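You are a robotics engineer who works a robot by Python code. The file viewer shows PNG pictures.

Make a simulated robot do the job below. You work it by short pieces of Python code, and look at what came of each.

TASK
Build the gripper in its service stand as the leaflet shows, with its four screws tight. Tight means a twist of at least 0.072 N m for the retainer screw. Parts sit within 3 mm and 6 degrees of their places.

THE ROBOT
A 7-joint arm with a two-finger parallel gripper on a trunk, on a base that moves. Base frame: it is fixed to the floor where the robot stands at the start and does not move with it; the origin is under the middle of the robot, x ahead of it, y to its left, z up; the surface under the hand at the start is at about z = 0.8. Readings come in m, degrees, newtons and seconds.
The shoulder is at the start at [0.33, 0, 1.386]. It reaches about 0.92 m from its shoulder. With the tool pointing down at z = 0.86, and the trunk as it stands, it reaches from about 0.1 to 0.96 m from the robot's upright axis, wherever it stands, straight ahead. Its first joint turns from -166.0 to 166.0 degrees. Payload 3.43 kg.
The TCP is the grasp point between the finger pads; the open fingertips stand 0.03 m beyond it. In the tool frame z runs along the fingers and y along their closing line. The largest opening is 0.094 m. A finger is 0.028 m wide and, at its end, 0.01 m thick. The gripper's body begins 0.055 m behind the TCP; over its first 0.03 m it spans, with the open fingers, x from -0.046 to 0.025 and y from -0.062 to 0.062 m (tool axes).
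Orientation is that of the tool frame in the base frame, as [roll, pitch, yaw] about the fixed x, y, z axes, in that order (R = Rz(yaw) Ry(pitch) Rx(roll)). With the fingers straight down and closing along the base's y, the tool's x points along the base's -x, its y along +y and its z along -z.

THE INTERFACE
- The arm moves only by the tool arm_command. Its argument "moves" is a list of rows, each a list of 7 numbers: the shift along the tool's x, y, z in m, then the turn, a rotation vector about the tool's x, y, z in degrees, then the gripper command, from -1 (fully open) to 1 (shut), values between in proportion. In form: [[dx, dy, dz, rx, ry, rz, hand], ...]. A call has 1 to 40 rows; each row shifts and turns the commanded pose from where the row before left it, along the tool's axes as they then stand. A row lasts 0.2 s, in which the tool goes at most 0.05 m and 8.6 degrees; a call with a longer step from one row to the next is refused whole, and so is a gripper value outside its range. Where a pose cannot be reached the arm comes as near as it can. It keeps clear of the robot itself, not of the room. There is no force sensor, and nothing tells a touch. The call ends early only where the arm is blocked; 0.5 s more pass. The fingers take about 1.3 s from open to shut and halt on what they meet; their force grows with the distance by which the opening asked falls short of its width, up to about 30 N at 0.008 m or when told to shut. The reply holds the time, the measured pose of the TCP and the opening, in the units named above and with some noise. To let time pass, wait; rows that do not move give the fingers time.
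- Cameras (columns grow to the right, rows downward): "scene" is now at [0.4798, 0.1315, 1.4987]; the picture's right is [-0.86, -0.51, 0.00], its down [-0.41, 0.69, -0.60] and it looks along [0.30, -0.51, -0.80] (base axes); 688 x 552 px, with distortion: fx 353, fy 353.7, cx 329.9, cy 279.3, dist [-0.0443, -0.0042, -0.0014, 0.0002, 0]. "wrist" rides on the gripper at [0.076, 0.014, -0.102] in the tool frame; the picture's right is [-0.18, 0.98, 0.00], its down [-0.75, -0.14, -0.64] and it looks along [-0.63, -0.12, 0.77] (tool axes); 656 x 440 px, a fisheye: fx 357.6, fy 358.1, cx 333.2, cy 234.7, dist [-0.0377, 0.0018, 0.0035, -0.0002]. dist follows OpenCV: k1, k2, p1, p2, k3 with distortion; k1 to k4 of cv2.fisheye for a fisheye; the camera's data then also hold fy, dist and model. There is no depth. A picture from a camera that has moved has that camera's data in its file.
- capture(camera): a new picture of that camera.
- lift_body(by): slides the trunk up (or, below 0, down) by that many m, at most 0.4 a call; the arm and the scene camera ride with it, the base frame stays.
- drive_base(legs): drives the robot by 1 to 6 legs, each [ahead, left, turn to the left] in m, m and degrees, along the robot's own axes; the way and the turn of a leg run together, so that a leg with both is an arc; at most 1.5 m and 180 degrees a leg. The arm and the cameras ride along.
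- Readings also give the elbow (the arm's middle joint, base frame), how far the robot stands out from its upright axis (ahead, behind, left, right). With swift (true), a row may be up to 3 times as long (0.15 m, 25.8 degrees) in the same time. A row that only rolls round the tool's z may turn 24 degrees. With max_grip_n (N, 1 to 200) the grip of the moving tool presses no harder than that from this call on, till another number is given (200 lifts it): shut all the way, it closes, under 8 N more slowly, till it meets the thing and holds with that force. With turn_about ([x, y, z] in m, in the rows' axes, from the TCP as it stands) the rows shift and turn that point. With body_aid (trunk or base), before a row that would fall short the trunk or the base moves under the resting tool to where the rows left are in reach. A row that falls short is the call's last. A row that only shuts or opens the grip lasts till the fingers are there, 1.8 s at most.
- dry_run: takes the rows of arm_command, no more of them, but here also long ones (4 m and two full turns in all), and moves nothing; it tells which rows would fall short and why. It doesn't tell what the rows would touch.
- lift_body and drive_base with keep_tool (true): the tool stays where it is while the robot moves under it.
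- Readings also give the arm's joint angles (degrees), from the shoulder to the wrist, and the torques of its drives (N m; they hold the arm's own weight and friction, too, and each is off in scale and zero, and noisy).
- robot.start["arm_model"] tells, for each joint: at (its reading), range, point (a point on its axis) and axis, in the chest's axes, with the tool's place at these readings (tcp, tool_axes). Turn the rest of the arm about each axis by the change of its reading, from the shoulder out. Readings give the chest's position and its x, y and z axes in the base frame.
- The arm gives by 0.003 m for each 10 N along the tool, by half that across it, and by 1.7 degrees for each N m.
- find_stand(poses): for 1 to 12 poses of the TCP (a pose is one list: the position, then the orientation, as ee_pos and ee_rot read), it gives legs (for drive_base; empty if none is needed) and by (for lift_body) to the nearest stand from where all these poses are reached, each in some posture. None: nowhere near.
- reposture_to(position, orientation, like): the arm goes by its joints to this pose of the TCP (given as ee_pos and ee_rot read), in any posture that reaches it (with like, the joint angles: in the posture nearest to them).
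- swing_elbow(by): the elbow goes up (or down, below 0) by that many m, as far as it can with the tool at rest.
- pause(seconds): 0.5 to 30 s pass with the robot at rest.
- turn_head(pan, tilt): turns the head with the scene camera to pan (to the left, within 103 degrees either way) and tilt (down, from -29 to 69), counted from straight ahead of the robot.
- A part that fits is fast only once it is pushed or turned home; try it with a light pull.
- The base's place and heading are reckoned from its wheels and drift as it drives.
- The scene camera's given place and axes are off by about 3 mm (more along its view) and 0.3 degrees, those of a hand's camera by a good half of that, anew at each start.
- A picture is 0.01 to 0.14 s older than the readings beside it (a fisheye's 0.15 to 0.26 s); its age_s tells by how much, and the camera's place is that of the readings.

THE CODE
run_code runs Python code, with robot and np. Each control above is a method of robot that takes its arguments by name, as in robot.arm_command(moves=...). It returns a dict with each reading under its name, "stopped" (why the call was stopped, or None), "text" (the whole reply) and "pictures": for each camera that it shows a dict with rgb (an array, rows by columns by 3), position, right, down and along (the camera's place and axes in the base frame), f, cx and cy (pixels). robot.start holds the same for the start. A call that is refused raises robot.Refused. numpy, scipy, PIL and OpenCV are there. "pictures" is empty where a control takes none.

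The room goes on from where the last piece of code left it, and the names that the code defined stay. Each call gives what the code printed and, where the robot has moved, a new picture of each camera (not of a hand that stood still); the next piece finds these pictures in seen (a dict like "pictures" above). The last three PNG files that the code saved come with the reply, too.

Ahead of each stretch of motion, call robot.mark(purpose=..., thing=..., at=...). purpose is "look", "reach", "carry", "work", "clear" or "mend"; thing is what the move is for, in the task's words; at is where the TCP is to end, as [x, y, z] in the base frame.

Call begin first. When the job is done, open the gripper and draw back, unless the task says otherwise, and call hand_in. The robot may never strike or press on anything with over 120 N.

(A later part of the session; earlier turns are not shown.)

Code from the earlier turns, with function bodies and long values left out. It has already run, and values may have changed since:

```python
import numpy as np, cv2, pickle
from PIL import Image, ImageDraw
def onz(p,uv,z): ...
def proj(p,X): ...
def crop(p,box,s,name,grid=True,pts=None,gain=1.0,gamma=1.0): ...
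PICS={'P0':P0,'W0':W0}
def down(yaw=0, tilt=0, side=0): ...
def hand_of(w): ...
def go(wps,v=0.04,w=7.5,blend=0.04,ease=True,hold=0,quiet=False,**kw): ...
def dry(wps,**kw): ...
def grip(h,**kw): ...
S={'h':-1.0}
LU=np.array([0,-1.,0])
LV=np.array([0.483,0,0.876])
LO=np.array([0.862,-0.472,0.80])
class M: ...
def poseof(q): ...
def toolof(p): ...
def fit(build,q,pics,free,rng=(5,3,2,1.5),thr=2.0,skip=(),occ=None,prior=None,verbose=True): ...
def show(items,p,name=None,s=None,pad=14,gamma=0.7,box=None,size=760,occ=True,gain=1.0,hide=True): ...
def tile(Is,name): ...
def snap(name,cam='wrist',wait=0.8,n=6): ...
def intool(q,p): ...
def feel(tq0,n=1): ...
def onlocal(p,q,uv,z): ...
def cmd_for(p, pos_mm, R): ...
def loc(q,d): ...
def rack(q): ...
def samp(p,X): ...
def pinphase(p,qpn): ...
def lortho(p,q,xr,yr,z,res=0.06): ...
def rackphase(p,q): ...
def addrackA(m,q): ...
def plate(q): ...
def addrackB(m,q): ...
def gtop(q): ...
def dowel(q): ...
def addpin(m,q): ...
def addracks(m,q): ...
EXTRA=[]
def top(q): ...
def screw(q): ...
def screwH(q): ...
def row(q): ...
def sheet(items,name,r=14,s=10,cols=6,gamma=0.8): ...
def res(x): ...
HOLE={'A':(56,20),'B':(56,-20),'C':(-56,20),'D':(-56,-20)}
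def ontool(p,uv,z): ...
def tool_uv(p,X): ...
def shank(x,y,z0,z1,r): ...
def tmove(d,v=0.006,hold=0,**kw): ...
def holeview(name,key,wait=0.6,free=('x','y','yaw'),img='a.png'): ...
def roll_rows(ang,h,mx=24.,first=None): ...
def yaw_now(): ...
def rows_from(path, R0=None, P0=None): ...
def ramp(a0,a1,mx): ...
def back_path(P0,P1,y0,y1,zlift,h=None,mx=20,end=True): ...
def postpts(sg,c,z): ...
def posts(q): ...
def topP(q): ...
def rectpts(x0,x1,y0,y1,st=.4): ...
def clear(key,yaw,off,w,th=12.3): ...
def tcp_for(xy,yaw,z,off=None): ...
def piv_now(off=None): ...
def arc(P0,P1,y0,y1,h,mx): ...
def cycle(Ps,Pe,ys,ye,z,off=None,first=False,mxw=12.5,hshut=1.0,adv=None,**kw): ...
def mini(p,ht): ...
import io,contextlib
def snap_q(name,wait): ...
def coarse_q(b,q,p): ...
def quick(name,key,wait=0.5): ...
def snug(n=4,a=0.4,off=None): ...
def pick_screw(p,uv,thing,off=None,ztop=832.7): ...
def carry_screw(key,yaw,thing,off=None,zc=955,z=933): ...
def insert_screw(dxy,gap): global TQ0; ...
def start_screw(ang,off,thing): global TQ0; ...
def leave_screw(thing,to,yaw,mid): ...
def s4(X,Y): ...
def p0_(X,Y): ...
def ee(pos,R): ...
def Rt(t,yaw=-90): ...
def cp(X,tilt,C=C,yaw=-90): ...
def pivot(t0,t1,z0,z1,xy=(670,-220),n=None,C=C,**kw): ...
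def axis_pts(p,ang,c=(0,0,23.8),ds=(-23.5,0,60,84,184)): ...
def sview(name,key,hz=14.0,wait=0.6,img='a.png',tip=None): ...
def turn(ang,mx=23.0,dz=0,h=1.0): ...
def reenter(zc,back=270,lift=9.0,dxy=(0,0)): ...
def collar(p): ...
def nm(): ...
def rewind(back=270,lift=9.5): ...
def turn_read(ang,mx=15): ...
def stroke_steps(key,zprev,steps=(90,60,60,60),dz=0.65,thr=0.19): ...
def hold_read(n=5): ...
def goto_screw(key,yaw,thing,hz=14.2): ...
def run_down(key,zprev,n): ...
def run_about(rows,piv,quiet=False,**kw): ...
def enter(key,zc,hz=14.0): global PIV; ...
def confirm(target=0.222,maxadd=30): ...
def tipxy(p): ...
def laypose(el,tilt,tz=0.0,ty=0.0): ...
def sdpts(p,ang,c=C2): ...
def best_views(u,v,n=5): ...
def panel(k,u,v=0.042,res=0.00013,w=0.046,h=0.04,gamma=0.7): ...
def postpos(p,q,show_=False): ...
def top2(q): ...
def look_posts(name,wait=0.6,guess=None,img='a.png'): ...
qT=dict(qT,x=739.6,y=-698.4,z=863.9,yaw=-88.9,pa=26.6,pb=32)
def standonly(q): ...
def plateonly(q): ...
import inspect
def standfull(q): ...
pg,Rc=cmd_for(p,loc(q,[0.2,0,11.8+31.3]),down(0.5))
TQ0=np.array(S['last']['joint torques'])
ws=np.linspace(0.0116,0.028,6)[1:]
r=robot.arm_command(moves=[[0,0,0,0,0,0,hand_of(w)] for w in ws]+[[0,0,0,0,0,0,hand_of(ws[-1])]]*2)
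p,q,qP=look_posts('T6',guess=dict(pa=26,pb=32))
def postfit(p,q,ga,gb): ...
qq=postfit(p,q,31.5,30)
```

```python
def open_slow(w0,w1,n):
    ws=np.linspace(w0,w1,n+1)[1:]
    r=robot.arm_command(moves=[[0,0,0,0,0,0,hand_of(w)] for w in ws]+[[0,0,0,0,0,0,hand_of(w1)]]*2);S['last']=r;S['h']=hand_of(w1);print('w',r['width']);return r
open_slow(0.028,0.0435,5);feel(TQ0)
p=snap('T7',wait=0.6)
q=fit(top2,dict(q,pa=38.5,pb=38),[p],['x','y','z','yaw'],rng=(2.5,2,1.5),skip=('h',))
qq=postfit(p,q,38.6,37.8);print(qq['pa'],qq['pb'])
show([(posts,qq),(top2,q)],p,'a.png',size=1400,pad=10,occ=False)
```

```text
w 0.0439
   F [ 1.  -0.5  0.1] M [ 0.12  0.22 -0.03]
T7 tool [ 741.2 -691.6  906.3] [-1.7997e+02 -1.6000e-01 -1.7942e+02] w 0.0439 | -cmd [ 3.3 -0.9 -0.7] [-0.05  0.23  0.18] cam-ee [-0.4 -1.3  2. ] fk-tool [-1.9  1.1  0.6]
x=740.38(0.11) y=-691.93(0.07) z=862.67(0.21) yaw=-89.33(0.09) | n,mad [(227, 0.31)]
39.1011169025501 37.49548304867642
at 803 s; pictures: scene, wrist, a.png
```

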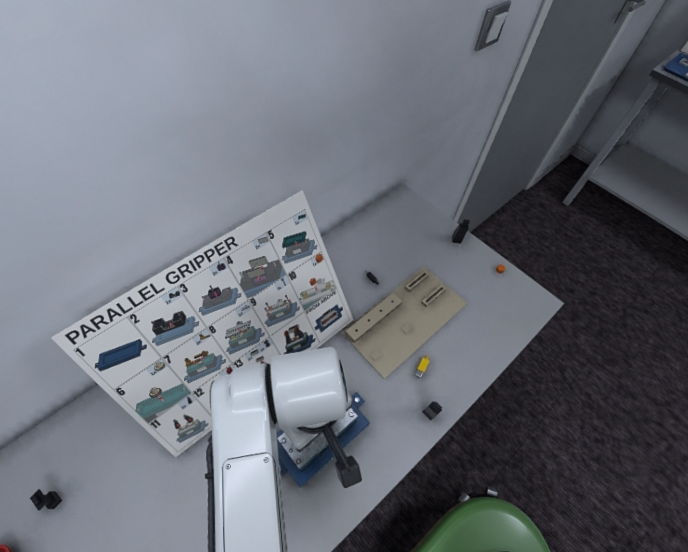

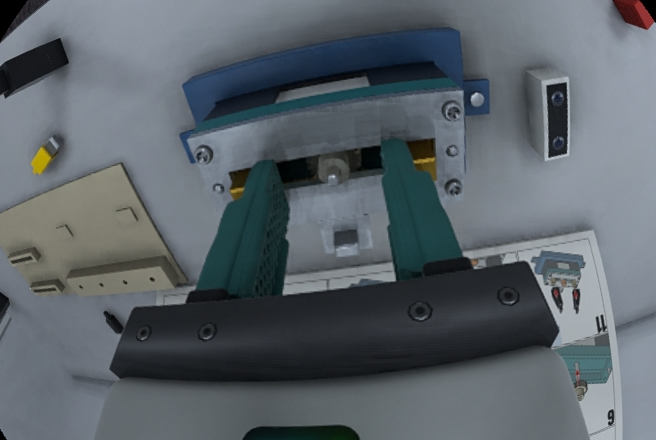

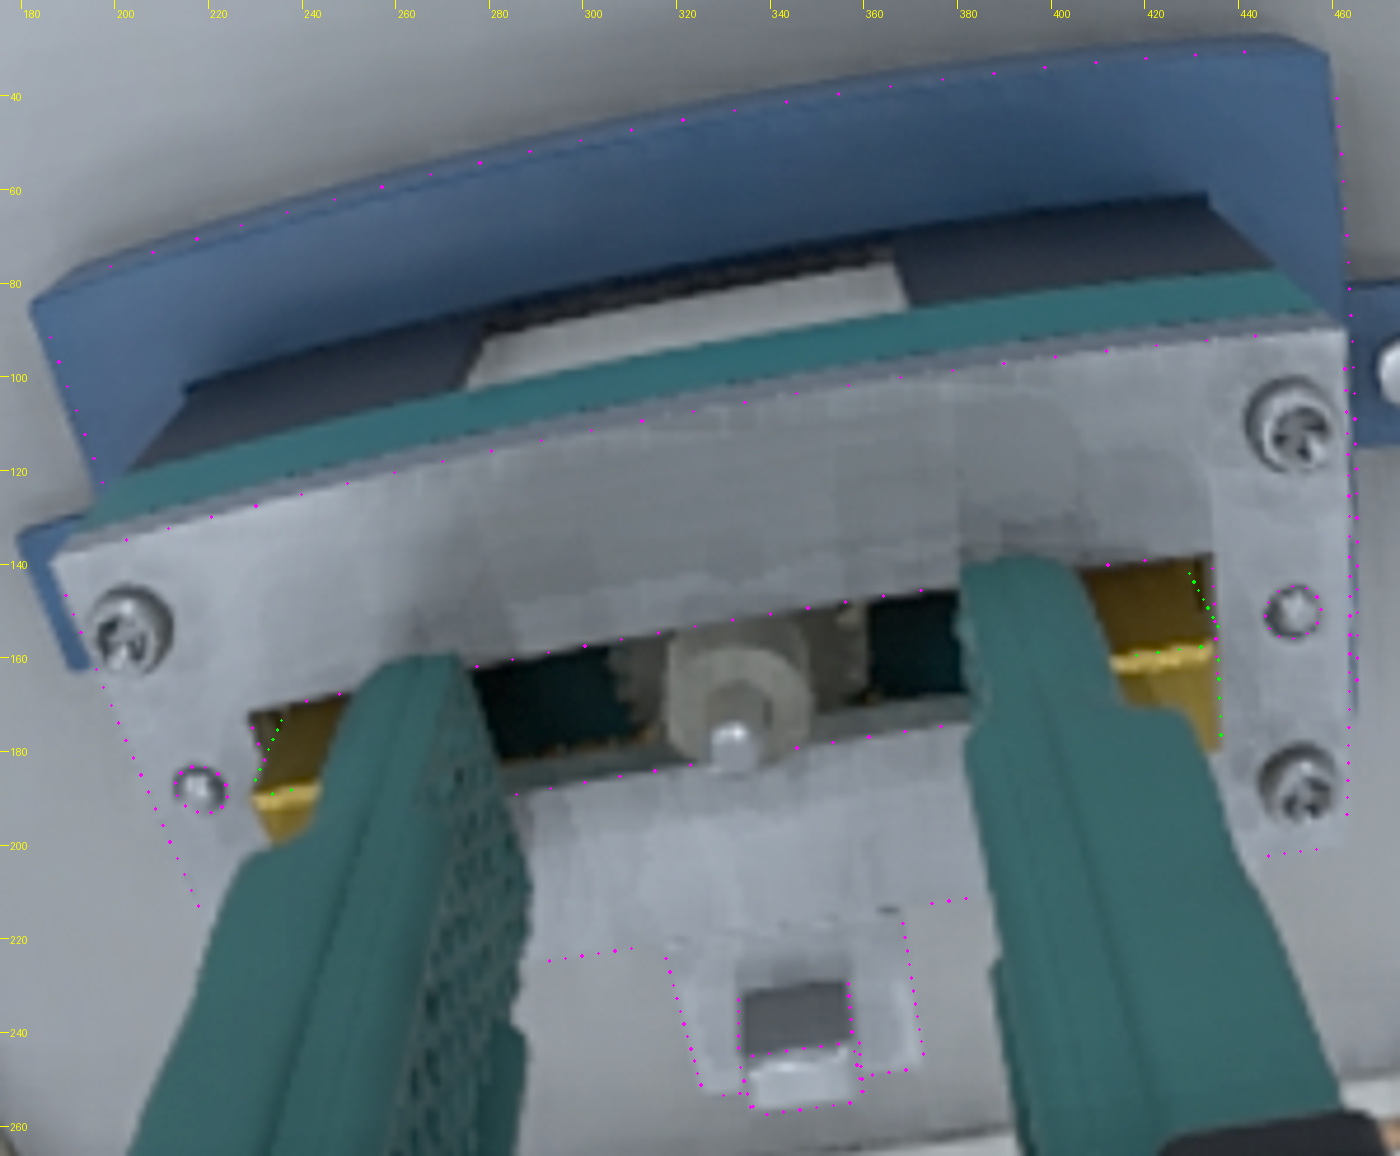

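```python
go([(S['p']+[0,-0.0007,0],None,None)],v=0.004,quiet=True)
open_slow(0.0435,0.0468,1);feel(TQ0)
robot.mark(purpose='clear',thing='racks',at=(S['p']+[0,0,0.035]).tolist())
r=robot.arm_command(moves=[[0,0,0,0,0,0,hand_of(0.034)]]);S['last']=r;S['h']=hand_of(0.034)
go([(S['p']+[0.006,0,0.035],None,None)],v=0.02,quiet=True)
qT.update(pa=40,pb=40,x=740,y=-691.7)
p,q,qP=look_posts('T8')
ps_=snap('T8s',cam='scene',wait=0)
crop(ps_,(440,200,540,290),10,'b.png',gamma=0.7)
crop(ps_,(395,380,465,440),14,'c.png',gamma=0.6)
```

```text
w 0.047
   F [ 0.3 -0.1  0.6] M [0.09 0.05 0.01]
x=739.99(0.08) y=-690.46(0.06) z=863.95(0.17) yaw=-89.37(0.08) | n,mad [(261, 0.24)]
pa=40.08(0.12) pb=40.31(0.13) ya=-0.30(0.18) yb=-0.50(0.18) | n,mad [(76, 0.31)]
at 806 s; pictures: scene, wrist, a.png, b.png, c.png
```

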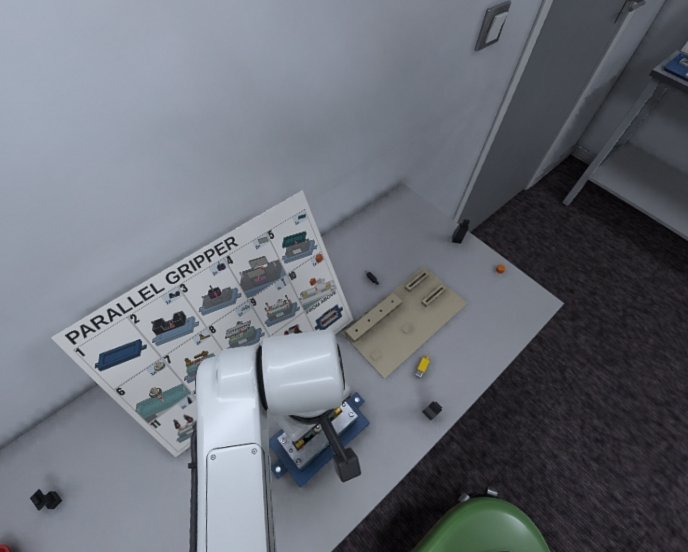

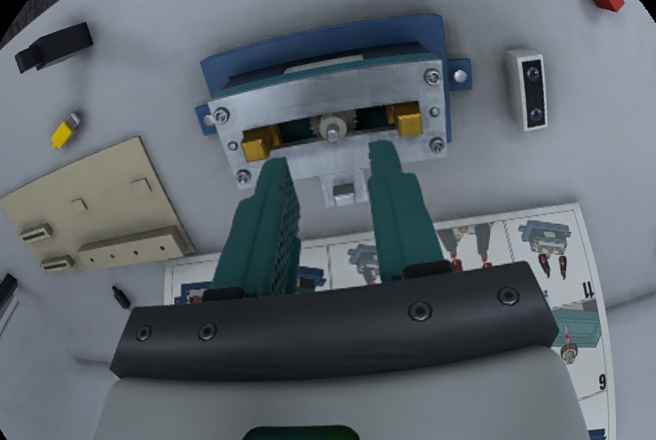

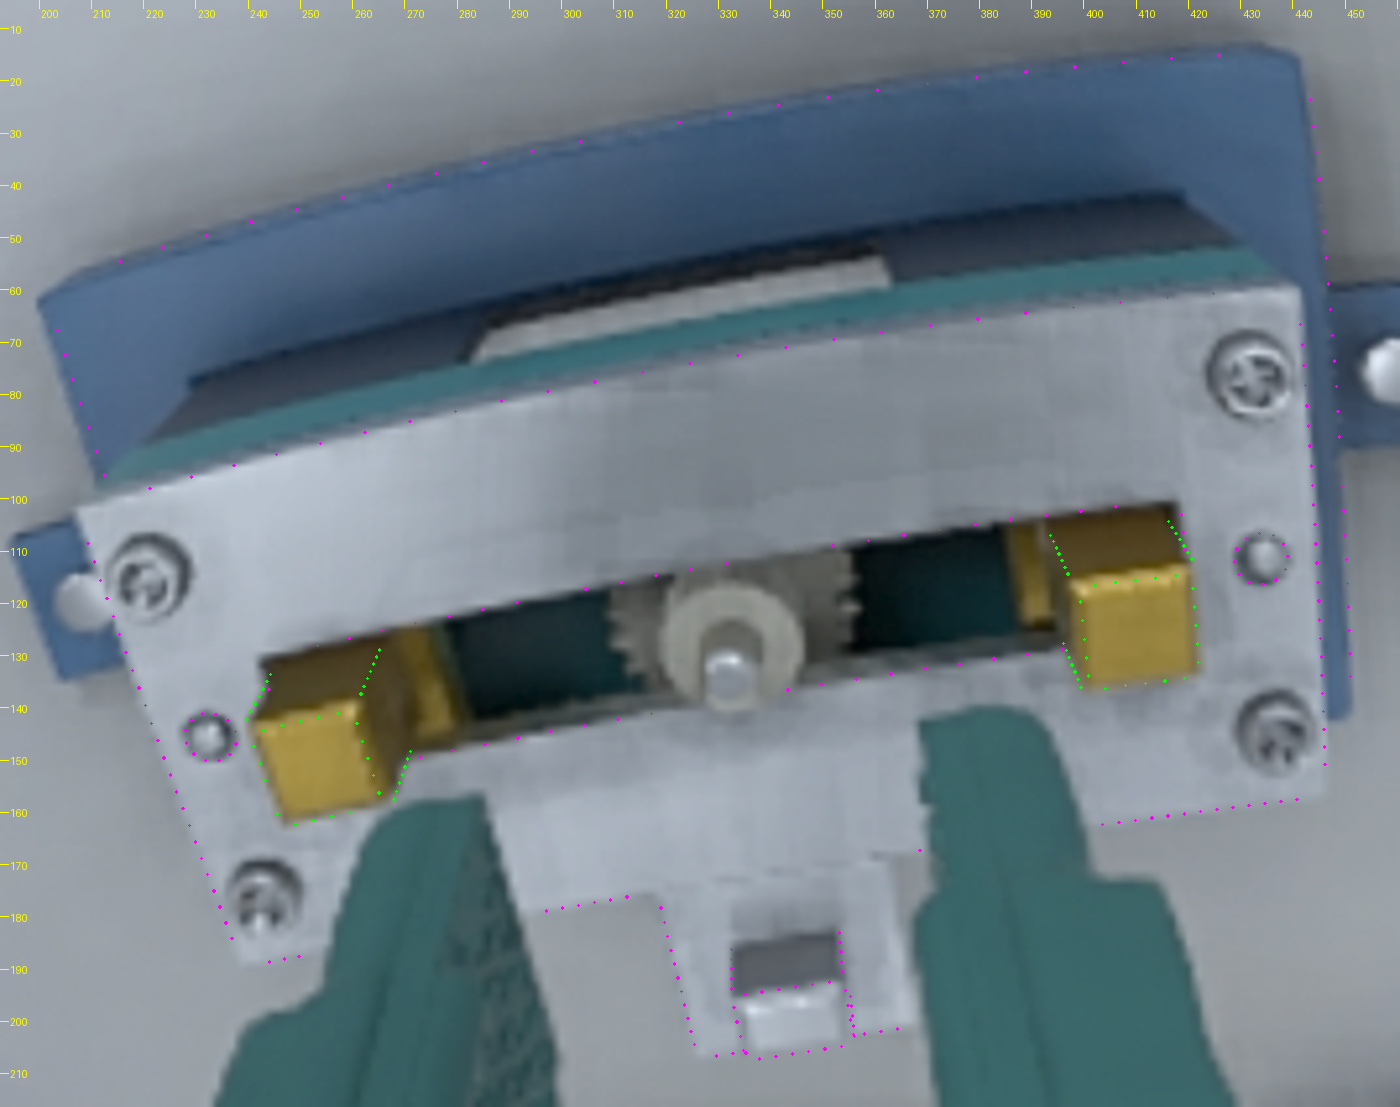

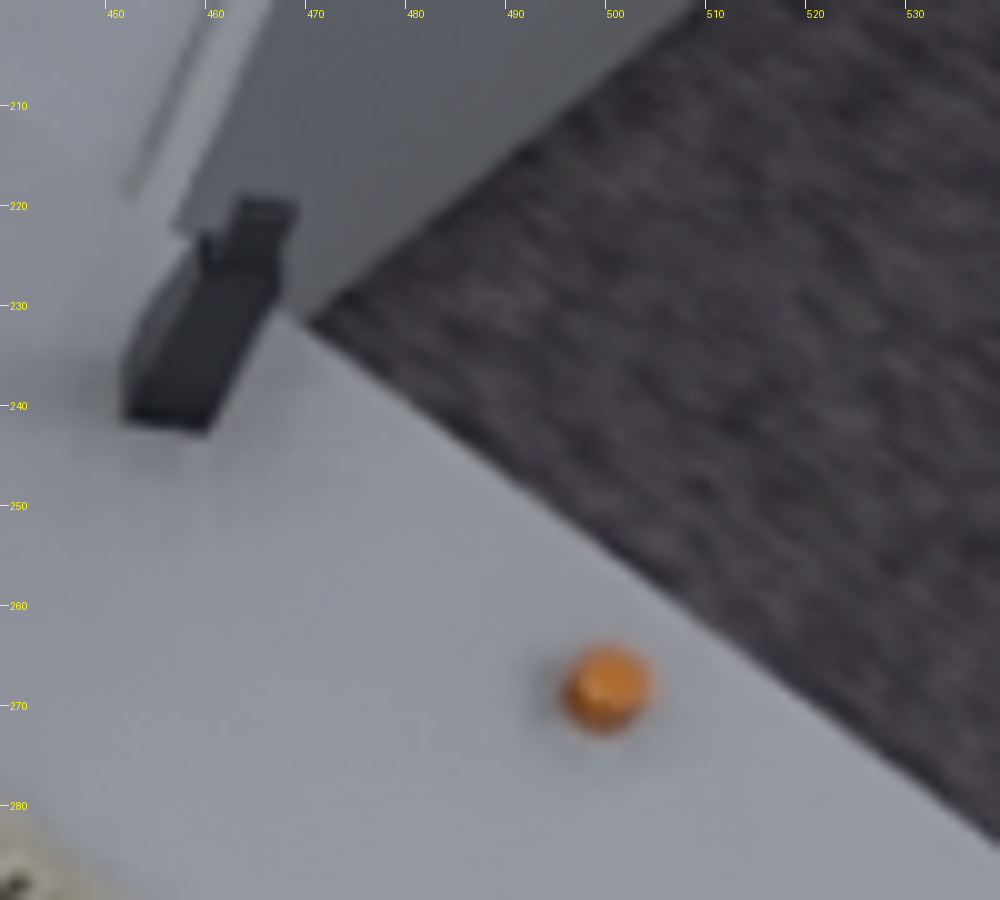

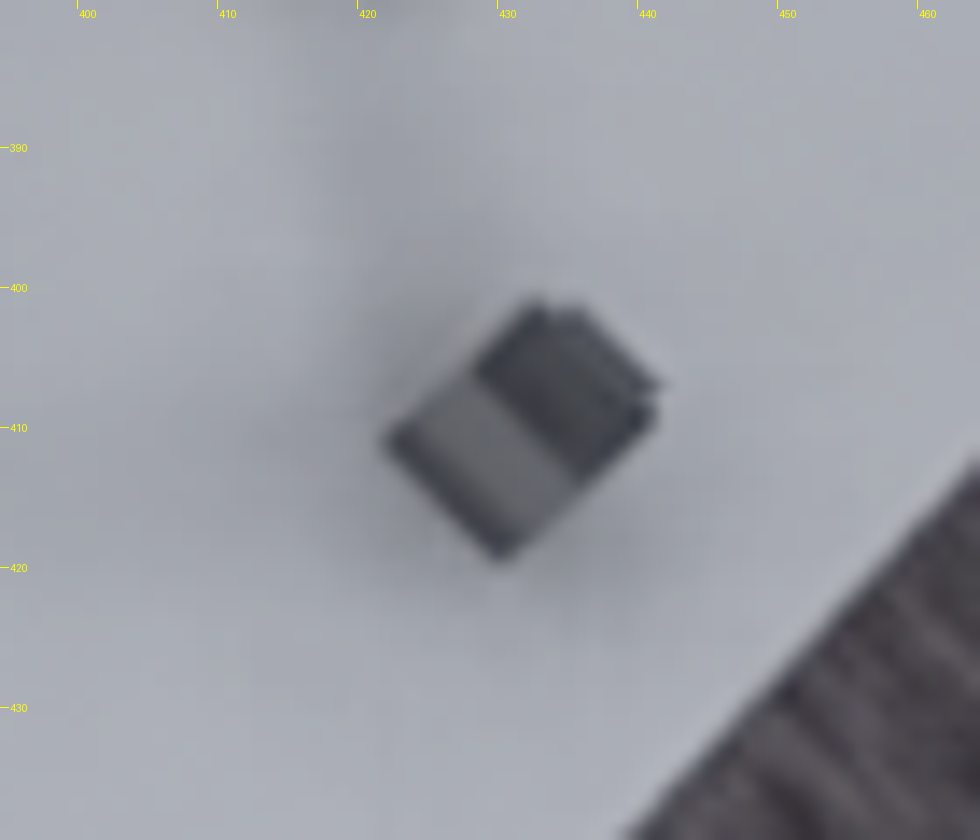

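```python
import types
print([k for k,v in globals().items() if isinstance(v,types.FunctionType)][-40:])
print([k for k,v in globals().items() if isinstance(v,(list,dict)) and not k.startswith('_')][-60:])
for k in ['O60','O61','O62','O63','O64','O65','O66','O67','O68','O69','O70','O71','O72','O73','Q1','Q2','Q3','Q4','Q5','Q6','Q7','R1','R2']:
    pp=PICS[k];t,R=toolof(pp);print(k,(t*1000).round(1),'yaw',round(np.degrees(np.arctan2(-R[1,0],-R[0,0])),1),'w',pp['width'],'q7',pp['q'][6])
print(HOLE)
```

```text
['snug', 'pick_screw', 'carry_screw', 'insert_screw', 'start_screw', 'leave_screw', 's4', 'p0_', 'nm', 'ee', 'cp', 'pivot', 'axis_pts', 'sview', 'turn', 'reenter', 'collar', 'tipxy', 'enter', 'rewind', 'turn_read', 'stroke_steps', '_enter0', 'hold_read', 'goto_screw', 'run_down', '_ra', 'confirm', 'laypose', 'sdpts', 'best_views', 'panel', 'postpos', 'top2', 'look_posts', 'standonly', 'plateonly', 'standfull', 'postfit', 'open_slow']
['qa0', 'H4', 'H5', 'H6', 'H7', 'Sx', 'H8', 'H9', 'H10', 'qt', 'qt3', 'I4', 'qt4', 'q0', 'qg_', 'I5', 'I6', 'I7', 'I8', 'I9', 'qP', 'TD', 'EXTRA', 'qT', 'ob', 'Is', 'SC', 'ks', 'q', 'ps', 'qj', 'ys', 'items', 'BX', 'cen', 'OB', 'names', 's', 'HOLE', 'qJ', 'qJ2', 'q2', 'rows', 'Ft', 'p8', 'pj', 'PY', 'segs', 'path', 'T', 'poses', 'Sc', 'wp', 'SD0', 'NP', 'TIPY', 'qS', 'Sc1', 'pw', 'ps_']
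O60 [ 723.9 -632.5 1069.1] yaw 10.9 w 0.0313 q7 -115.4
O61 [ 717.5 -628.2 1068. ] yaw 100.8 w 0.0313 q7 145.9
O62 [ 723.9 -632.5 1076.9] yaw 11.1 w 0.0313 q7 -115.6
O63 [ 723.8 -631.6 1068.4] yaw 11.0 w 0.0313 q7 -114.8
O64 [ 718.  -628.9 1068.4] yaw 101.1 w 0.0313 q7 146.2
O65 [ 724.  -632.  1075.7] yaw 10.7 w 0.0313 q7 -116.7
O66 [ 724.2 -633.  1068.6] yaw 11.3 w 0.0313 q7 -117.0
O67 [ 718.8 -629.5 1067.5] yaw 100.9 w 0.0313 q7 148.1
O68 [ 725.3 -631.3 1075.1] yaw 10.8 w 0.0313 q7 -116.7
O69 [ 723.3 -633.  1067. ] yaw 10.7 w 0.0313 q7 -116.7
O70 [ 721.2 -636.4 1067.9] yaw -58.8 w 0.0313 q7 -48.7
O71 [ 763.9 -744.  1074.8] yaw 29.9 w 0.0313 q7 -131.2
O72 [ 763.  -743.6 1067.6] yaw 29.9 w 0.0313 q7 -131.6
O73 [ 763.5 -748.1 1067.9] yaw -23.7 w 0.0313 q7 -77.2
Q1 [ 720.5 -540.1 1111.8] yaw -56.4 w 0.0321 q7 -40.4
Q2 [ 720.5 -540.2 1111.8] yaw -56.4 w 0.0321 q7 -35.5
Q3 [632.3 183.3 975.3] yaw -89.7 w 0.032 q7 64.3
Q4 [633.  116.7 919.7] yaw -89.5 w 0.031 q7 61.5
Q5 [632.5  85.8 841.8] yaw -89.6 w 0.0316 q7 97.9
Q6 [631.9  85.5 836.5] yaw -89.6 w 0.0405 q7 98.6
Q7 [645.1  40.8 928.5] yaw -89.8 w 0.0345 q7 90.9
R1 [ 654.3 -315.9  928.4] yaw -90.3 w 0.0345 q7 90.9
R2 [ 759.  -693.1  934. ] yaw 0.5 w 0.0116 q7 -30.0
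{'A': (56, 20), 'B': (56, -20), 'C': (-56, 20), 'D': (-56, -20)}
at 806 s; pictures: none, as the robot has not moved
```

```python
import linecache
ks_=[k for k in linecache.cache.keys() if not k.startswith('/')]
qT.update(x=q['x'],y=q['y'],z=863.5,yaw=-89.4,pa=40,pb=40.3)
c=onz(ps_,np.array([[501,267.8]]),0.811)[0];print(c)
print(onz(ps_,np.array([[451.5,241.3],[460.2,243],[451.6,236],[421.8,411],[430.3,419.6]]),0.7995))
wp=[((0.745,-0.76,0.96),down(0),hand_of(0.034)),((0.745,-1.12,0.95),down(0),None),((c[0]+0.004,c[1],0.885),down(0),None),((c[0],c[1],0.835),down(0),None)]
dry(wp)
panel('B5',.043) if False else None
```

```text
[ 0.7458034  -1.23753759  0.811     ]
[[ 0.8752252  -1.21679119  0.7995    ]
 [ 0.85792587 -1.22960166  0.7995    ]
 [ 0.88610134 -1.23007541  0.7995    ]
 [ 0.64451547 -0.86071924  0.7995    ]
 [ 0.62351362 -0.86155615  0.7995    ]]
17 every row is in reach
at 806 s; pictures: scene, wrist
```

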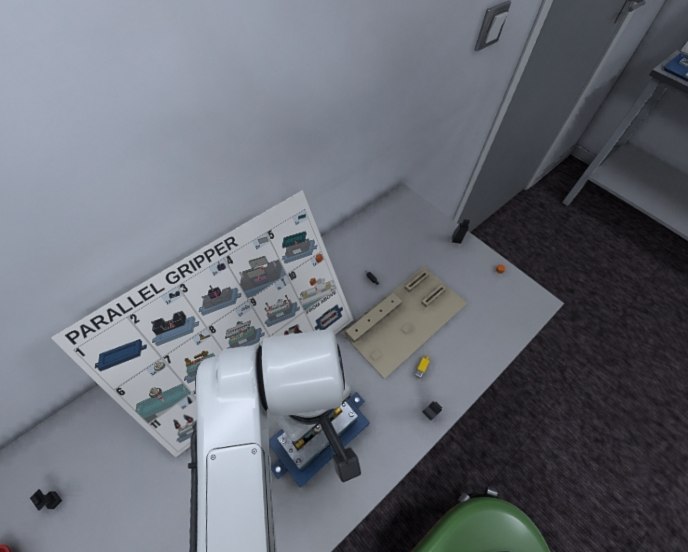

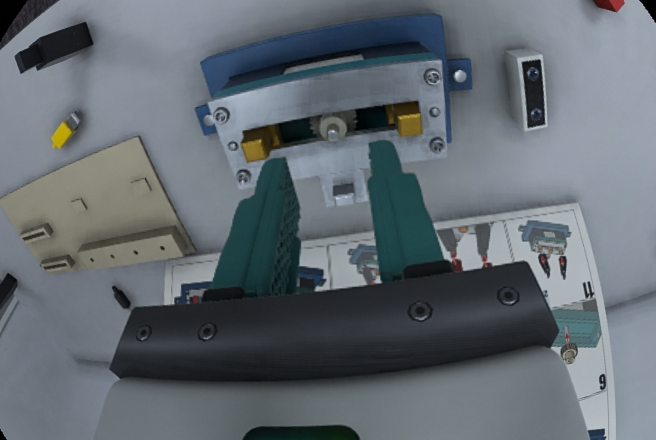

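```python
robot.mark(purpose='reach',thing='orange cap',at=[c[0],c[1],0.833])
go([((0.745,-0.78,0.957),down(0),hand_of(0.034)),((0.747,-1.14,0.945),down(0),None),((c[0]+0.003,c[1],0.868),down(0),None)],v=0.045,blend=0.05)
p=snap('U1',wait=0.6)
crop(p,(270,60,400,190),8,'a.png',gamma=0.8,pts=[proj(p,c)])
Image.fromarray(p['rgb']).resize((1312,880),Image.LANCZOS).save('b.png')
```

```text
t 809.7 pos [0.7503, -1.238, 0.8684] rot [-179.9, -0.2, -179.9] w 0.0338 err mm [ 1.5 -0.5  0.4] deg [-0.1  0.2  0.1] stop None
   q [19.5, 43.2, 68.9, 66.7, -40.0, -86.4, -78.1] tq [-0.51, 16.91, -6.24, 7.52, -0.94, 0.05, 0.17]
U1 tool [  750.4 -1237.6   868.6] [-179.91   -0.23 -179.97] w 0.0338 | -cmd [ 1.6 -0.1  0.6] [-0.09  0.23  0.03] cam-ee [-0.1  0.2  0.4] fk-tool [-0.4  1.2  0.6]
at 810 s; pictures: scene, wrist, a.png, b.png
```

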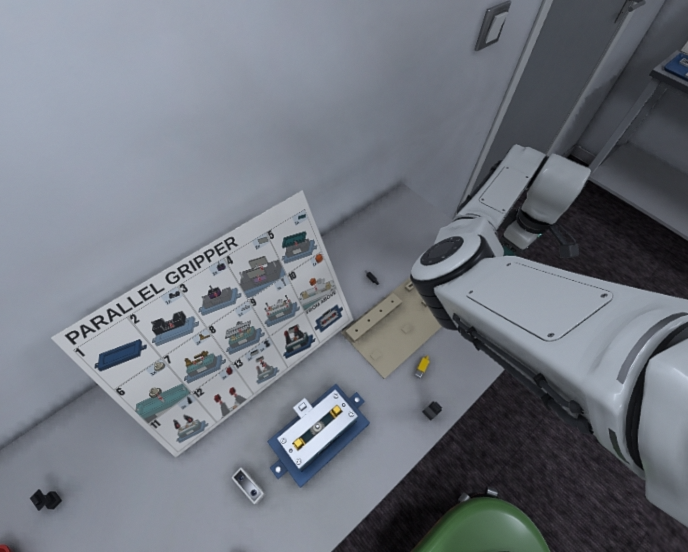

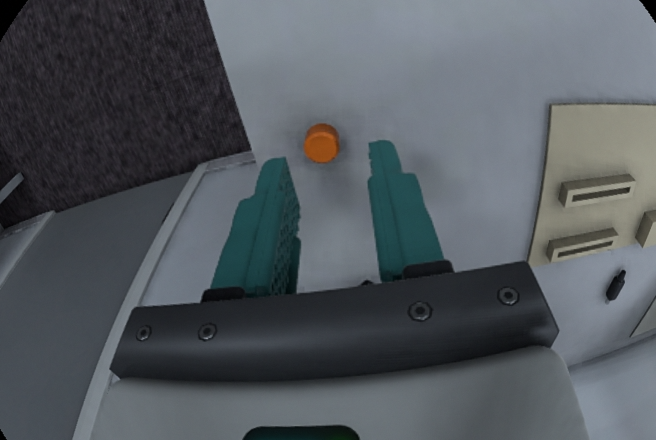

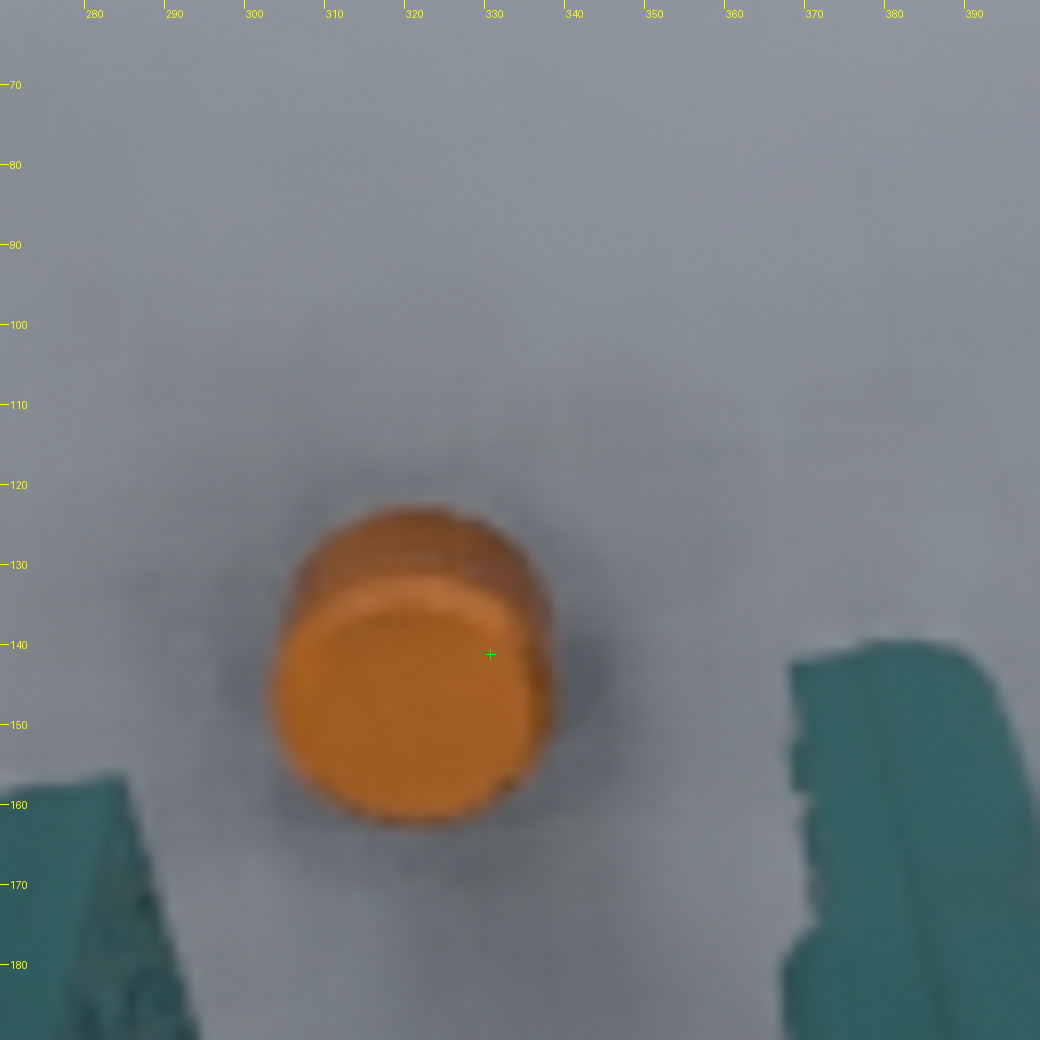

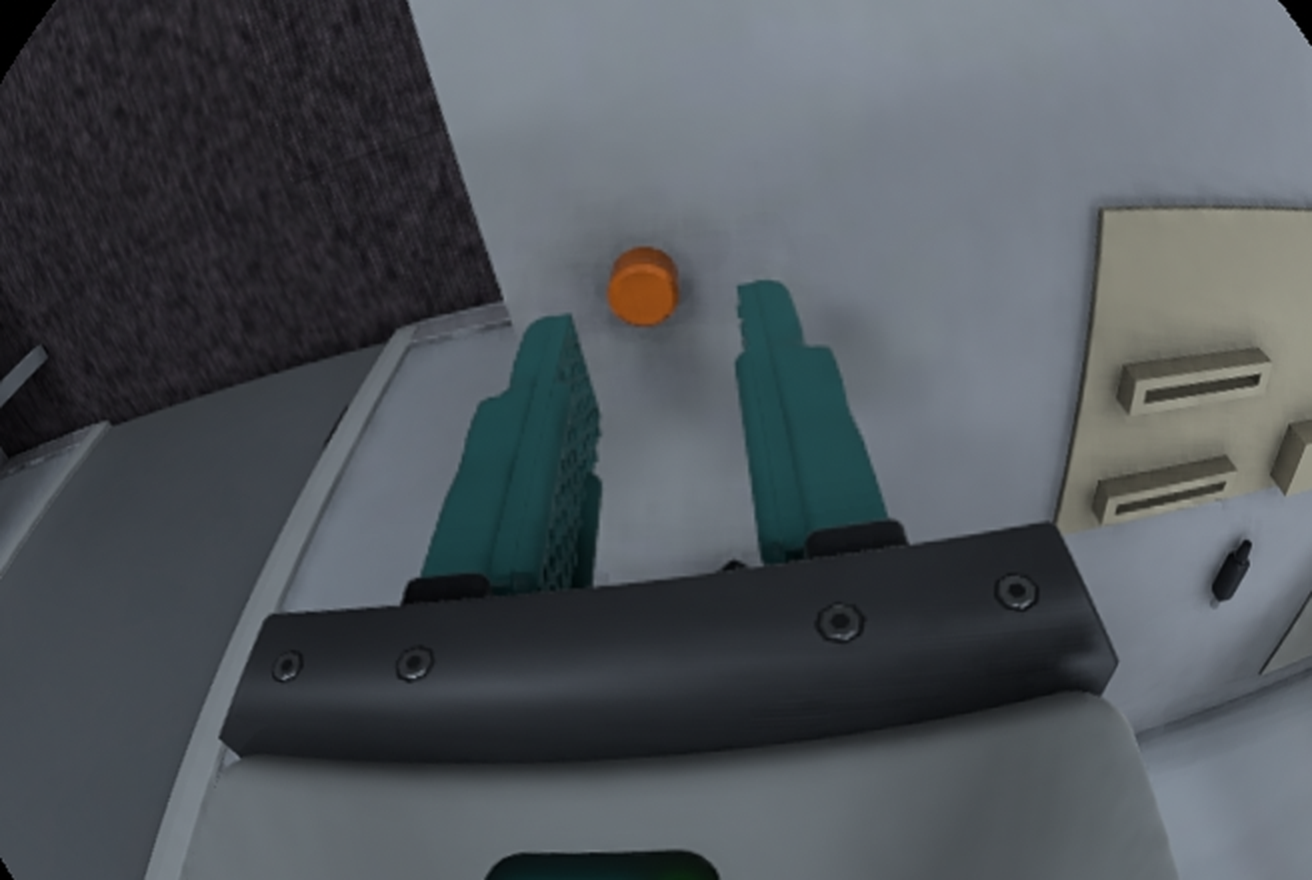

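```python
def cap(q):
    m=M();R=q['R'];H=q['H'];ch=q['ch']
    m.cyl(0,0,R,0,H-ch);m.circ(0,0,H,R-ch,20,'top')
    for f in EXTRA: pass
    return m
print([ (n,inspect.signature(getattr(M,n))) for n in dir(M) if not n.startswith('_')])
c2=onz(p,np.array([[321,148.5]]),0.8115)[0]*1000;print(c2)
qc=dict(x=c2[0],y=c2[1],z=799.5,yaw=0,R=8.25,H=12,ch=1.3)
qc=fit(cap,qc,[p],['x','y','R','H','ch'],rng=(3,2,1.5))
I=show([(cap,qc)],p,None,size=700,pad=10,occ=False)
uv=proj(p,np.array([[0.8,-0.9,0.9]]))
print(LO,LU,LV)
tile([I,panel('G3',.378,v=0.125),panel('R2',.378,v=0.125) ],'a.png')
```

```text
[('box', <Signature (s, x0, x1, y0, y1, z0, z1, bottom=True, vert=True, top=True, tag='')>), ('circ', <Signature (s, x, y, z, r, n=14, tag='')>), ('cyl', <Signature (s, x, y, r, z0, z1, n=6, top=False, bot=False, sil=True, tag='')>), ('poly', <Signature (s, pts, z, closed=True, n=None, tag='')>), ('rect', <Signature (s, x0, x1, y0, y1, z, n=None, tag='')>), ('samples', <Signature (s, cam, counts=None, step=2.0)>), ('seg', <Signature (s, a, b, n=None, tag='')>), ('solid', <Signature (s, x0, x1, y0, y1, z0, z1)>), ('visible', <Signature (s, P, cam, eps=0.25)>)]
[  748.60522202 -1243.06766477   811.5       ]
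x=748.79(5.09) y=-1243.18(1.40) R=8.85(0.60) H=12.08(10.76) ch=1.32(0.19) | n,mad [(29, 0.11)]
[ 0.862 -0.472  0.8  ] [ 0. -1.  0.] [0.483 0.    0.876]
at 810 s; pictures: none, as the robot has not moved
```

View a.png

```text
The path a.png is not an absolute path, it should start with `/`. Maybe you meant /a.png?
```

```python
def cap(q):
    m=M();R=q['R'];H=q['H'];ch=q['ch']
    m.cyl(0,0,R,0,H-ch,top=True,bot=True);m.circ(0,0,H,R-ch,20,'top')
    return m
qc=fit(cap,dict(qc,R=8.8,H=12),[p],['x','y','R','H','ch'],rng=(3,2,1.5))
I=show([(cap,qc)],p,None,size=700,pad=10,occ=False)
tile([I,panel('G3',.378,v=0.125) ],'b.png')
```

```text
x=748.29(0.24) y=-1243.02(0.11) R=8.85(0.10) H=12.85(0.55) ch=1.42(0.14) | n,mad [(50, 0.16)]
(u, v, n=5)
at 810 s; pictures: b.png
```

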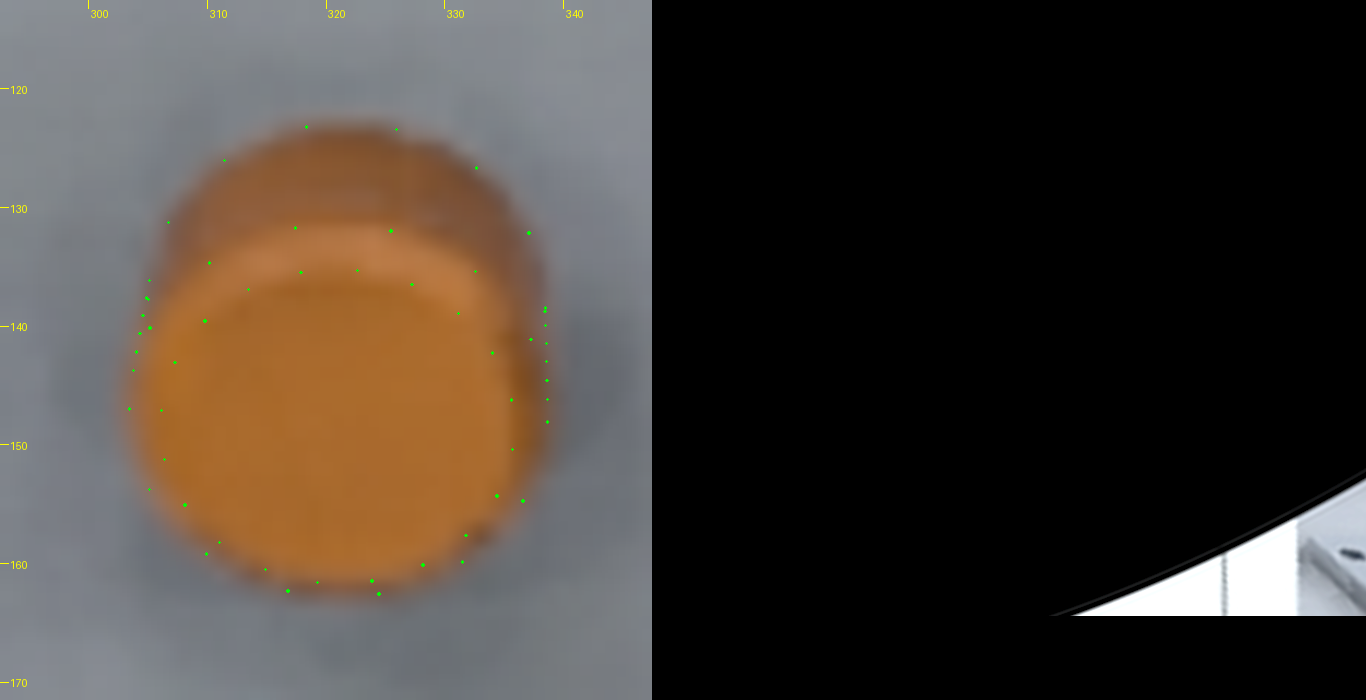

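```python
TQ0=np.array(S['last']['joint torques'])
pg,Rc=cmd_for(p,[qc['x'],qc['y'],831.6],down(0))
robot.mark(purpose='reach',thing='orange cap',at=pg.tolist())
go([(pg+[0,0,0.018],Rc,hand_of(0.028)),(pg,Rc,hand_of(0.026))],v=0.02,blend=0.01,quiet=True);feel(TQ0)
r=grip(1.0);print(r['width'])
p=snap('U2',wait=0.5)
qc2=fit(cap,dict(qc),[p],['x','y','z'],rng=(3,2,1.5))
print(intool(qc2,p) if 0 else (toolof(p)[1].T@(np.array([qc2['x'],qc2['y'],qc2['z']])-toolof(p)[0]*1000)))
show([(cap,qc2)],p,'a.png',size=900,pad=25,occ=False)
```

```text
F [ 0.8 -2.4 -0.3] M [ 0.54  0.33 -0.1 ]
t 811.9 pos [0.7487, -1.2432, 0.8308] rot [179.7, 0.1, -180.0] w 0.0167 err mm [ 2.  -0.2 -0.2] deg [0.21 0.13 0.03] stop None
   q [23.5, 42.2, 67.3, 58.8, -38.7, -80.9, -76.0] tq [0.23, 17.81, -6.05, 6.74, -0.92, -0.04, 0.06]
0.0167
U2 tool [  749.3 -1243.    830.9] [ 1.7965e+02  1.0000e-01 -1.7997e+02] w 0.0166 | -cmd [ 2.6 -0.  -0.1] [0.26 0.12 0.06] cam-ee [1.1 0.6 0.2] fk-tool [-1.   0.5  1.1]
x=749.31(0.78) y=-1243.02(0.29) z=798.87(1.32) | n,mad [(23, 0.15)]
[ 3.97955377e-03 -2.16382956e-01  3.20485103e+01]
at 812 s; pictures: scene, wrist, a.png
```

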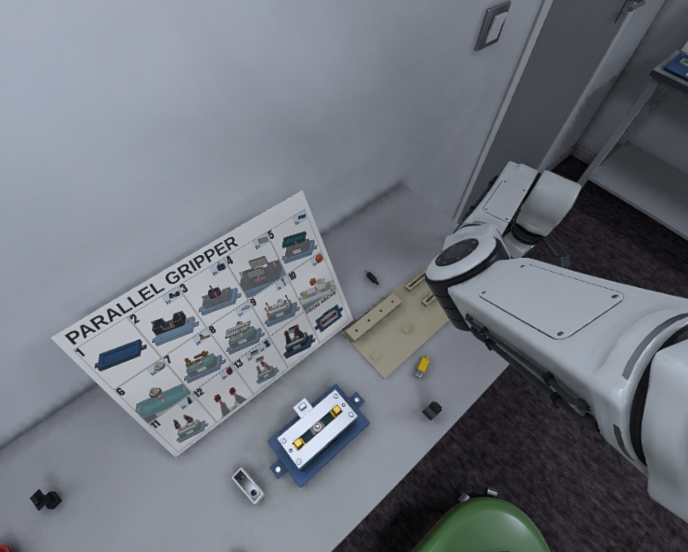

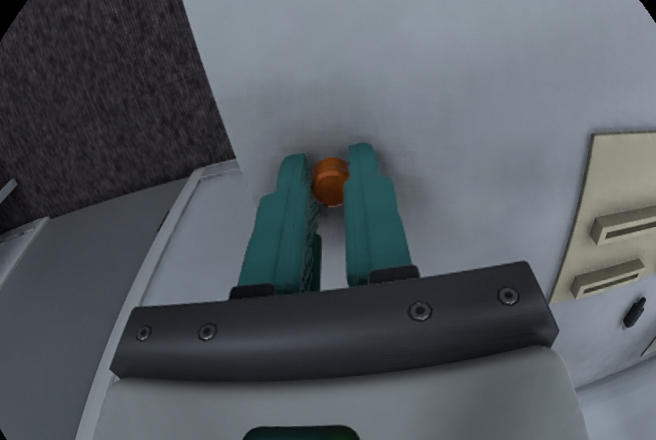

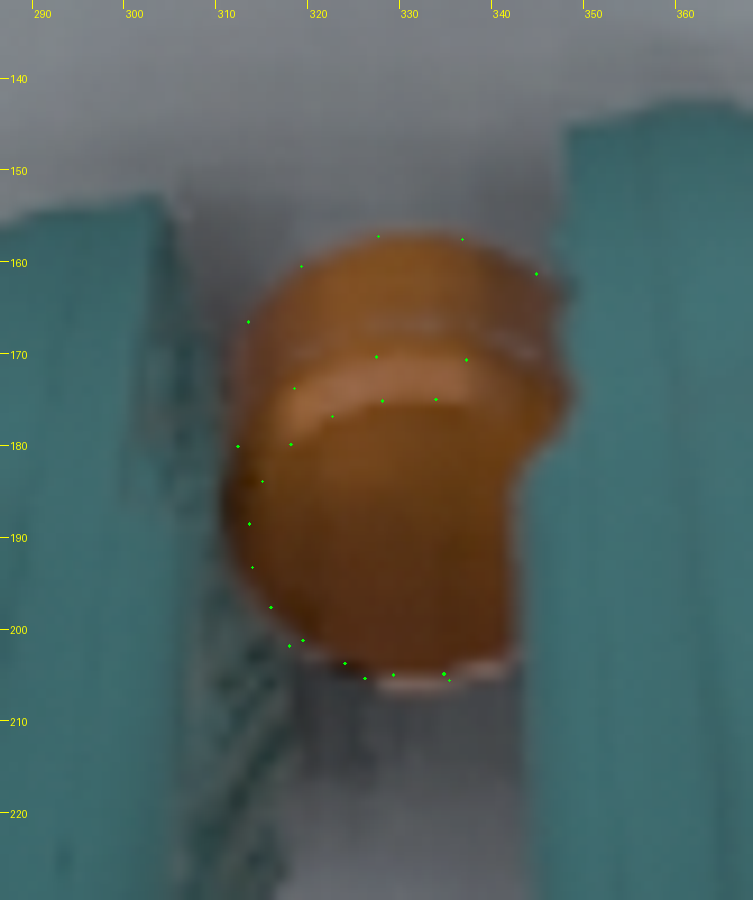

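```python
CAPT=np.array([0,-0.2,32.0])
X=loc(qT,[0.2,0,21.0]);pt=(X-down(0.5)@CAPT)/1000+np.array([-0.0018,0.0002,0.0003])
robot.mark(purpose='carry',thing='orange cap',at=(pt-[0,0,0.0115]).tolist())
p0=S['p'].copy()
go([(p0+[0,0.002,0.04],None),((0.745,-1.12,0.94),down(0)),((pt[0],-0.76,0.95),down(0.5)),(pt+[0,0,0.022],down(0.5)),(pt,down(0.5))],v=0.04,blend=0.025)
def capsolid(m,q): pass
p,q,qP=look_posts('U3',img=None)
t,R=toolof(p);Xc=t*1000+R@CAPT
qc3=fit(cap,dict(qc,x=Xc[0],y=Xc[1],z=Xc[2]),[p],['x','y'],rng=(2,1.5))
def inloc(q,X): t,R=poseof(q);return R.T@(np.array(X)-t)
print('cap in local',inloc(q,[qc3['x'],qc3['y'],qc3['z']]).round(2),'nominal',inloc(q,Xc).round(2))
show([(cap,qc3),(top2,q)],p,'a.png',size=1400,pad=5,occ=False)
```

```text
t 816.3 pos [0.7397, -0.6899, 0.915] rot [179.7, -0.1, -179.5] w 0.0166 err mm [ 1.5  0.4 -1.8] deg [ 0.3  0.1 -0. ] stop None
   q [-87.3, 67.0, 121.6, 118.0, -53.8, -76.3, -41.7] tq [-0.13, 12.14, -7.46, 5.84, -0.91, -0.05, 0.03]
x=738.93(0.09) y=-691.48(0.06) z=863.26(0.16) yaw=-89.47(0.08) | n,mad [(200, 0.2)]
pa=40.15(0.11) pb=39.45(0.19) ya=-0.67(0.17) yb=-0.94(0.18) | n,mad [(75, 0.33)]
x=740.16(0.12) y=-690.30(0.17) | n,mad [(23, 0.26)]
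cap in local [-1.18  1.24 19.99] nominal [-1.22  1.14 19.99]
at 817 s; pictures: scene, wrist, a.png
```

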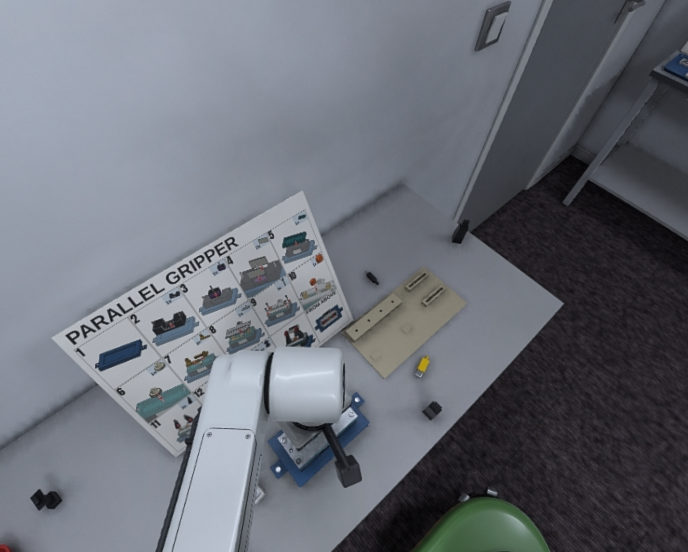

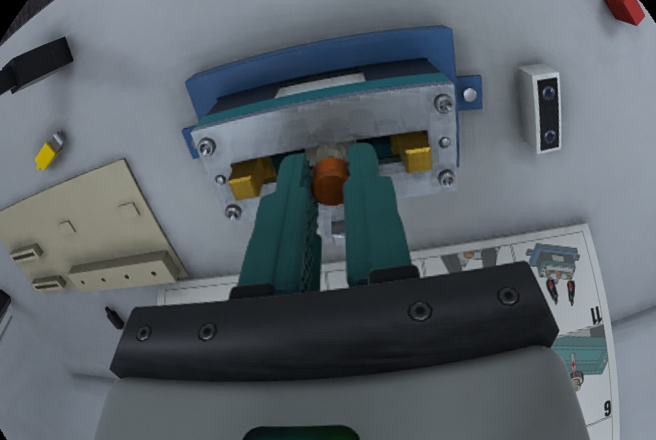

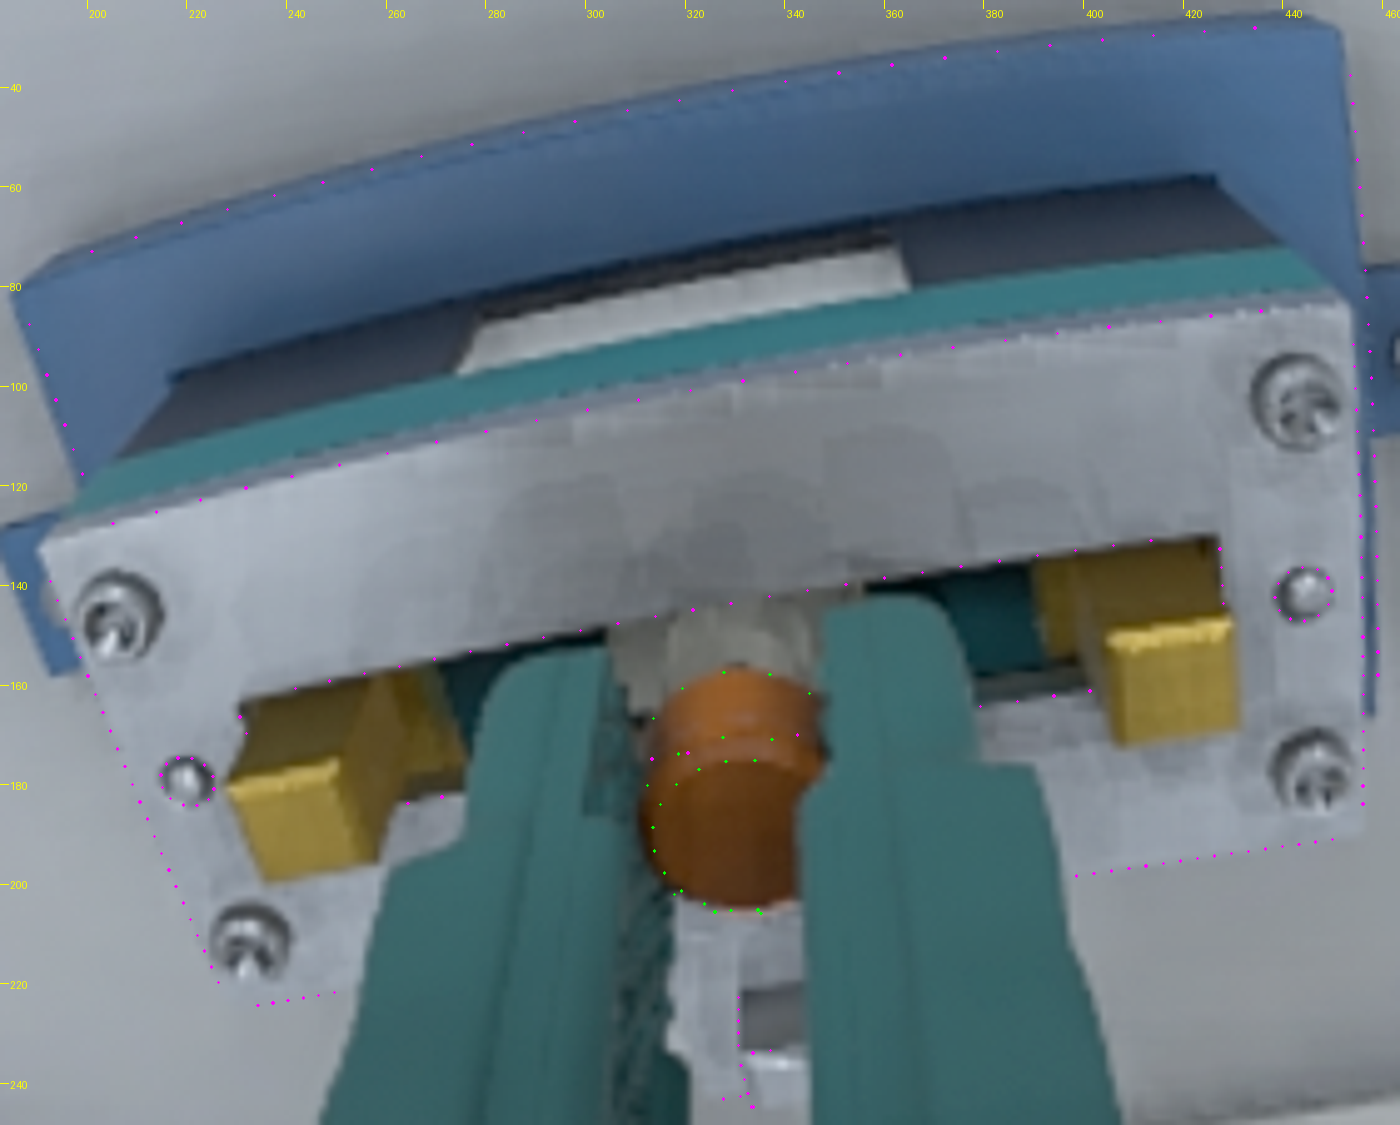

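```python
def shaft(q):
    m=M();m.cyl(q['hx'],q['hy'],7,6,q['hh'],top=True,n=14);m.cyl(q['hx'],q['hy'],q['sr'],q['hh'],q['sh']-0.8,top=True,n=10);m.solid(-62,62,-29,-7.5,0,6);return m
Is=[];QS={}
for k in ['T4','T7','T8']:
    pp=PICS[k]
    with contextlib.redirect_stdout(io.StringIO()):
        qq=fit(top2,dict(qT,x=739.3,y=-691.3,pa=26 if k=='T4' else 40,pb=30 if k=='T4' else 40),[pp],['x','y','z','yaw'],rng=(3,2.5,2,1.5),skip=('h',))
    qh=fit(shaft,dict(qq,hx=0.2,hy=0,hh=9.5,sr=3,sh=17.5),[pp],['hx','hy'],rng=(2.5,2,1.5));QS[k]=qq
    Is.append(show([(shaft,qh)],pp,None,size=520,pad=8,occ=False))
tile(Is,'a.png')
```

```text
hx=-1.03(0.13) hy=0.56(0.13) | n,mad [(72, 0.34)]
hx=-0.91(0.09) hy=0.63(0.17) | n,mad [(70, 0.31)]
hx=-0.96(0.07) hy=0.47(0.18) | n,mad [(76, 0.26)]
at 817 s; pictures: a.png
```

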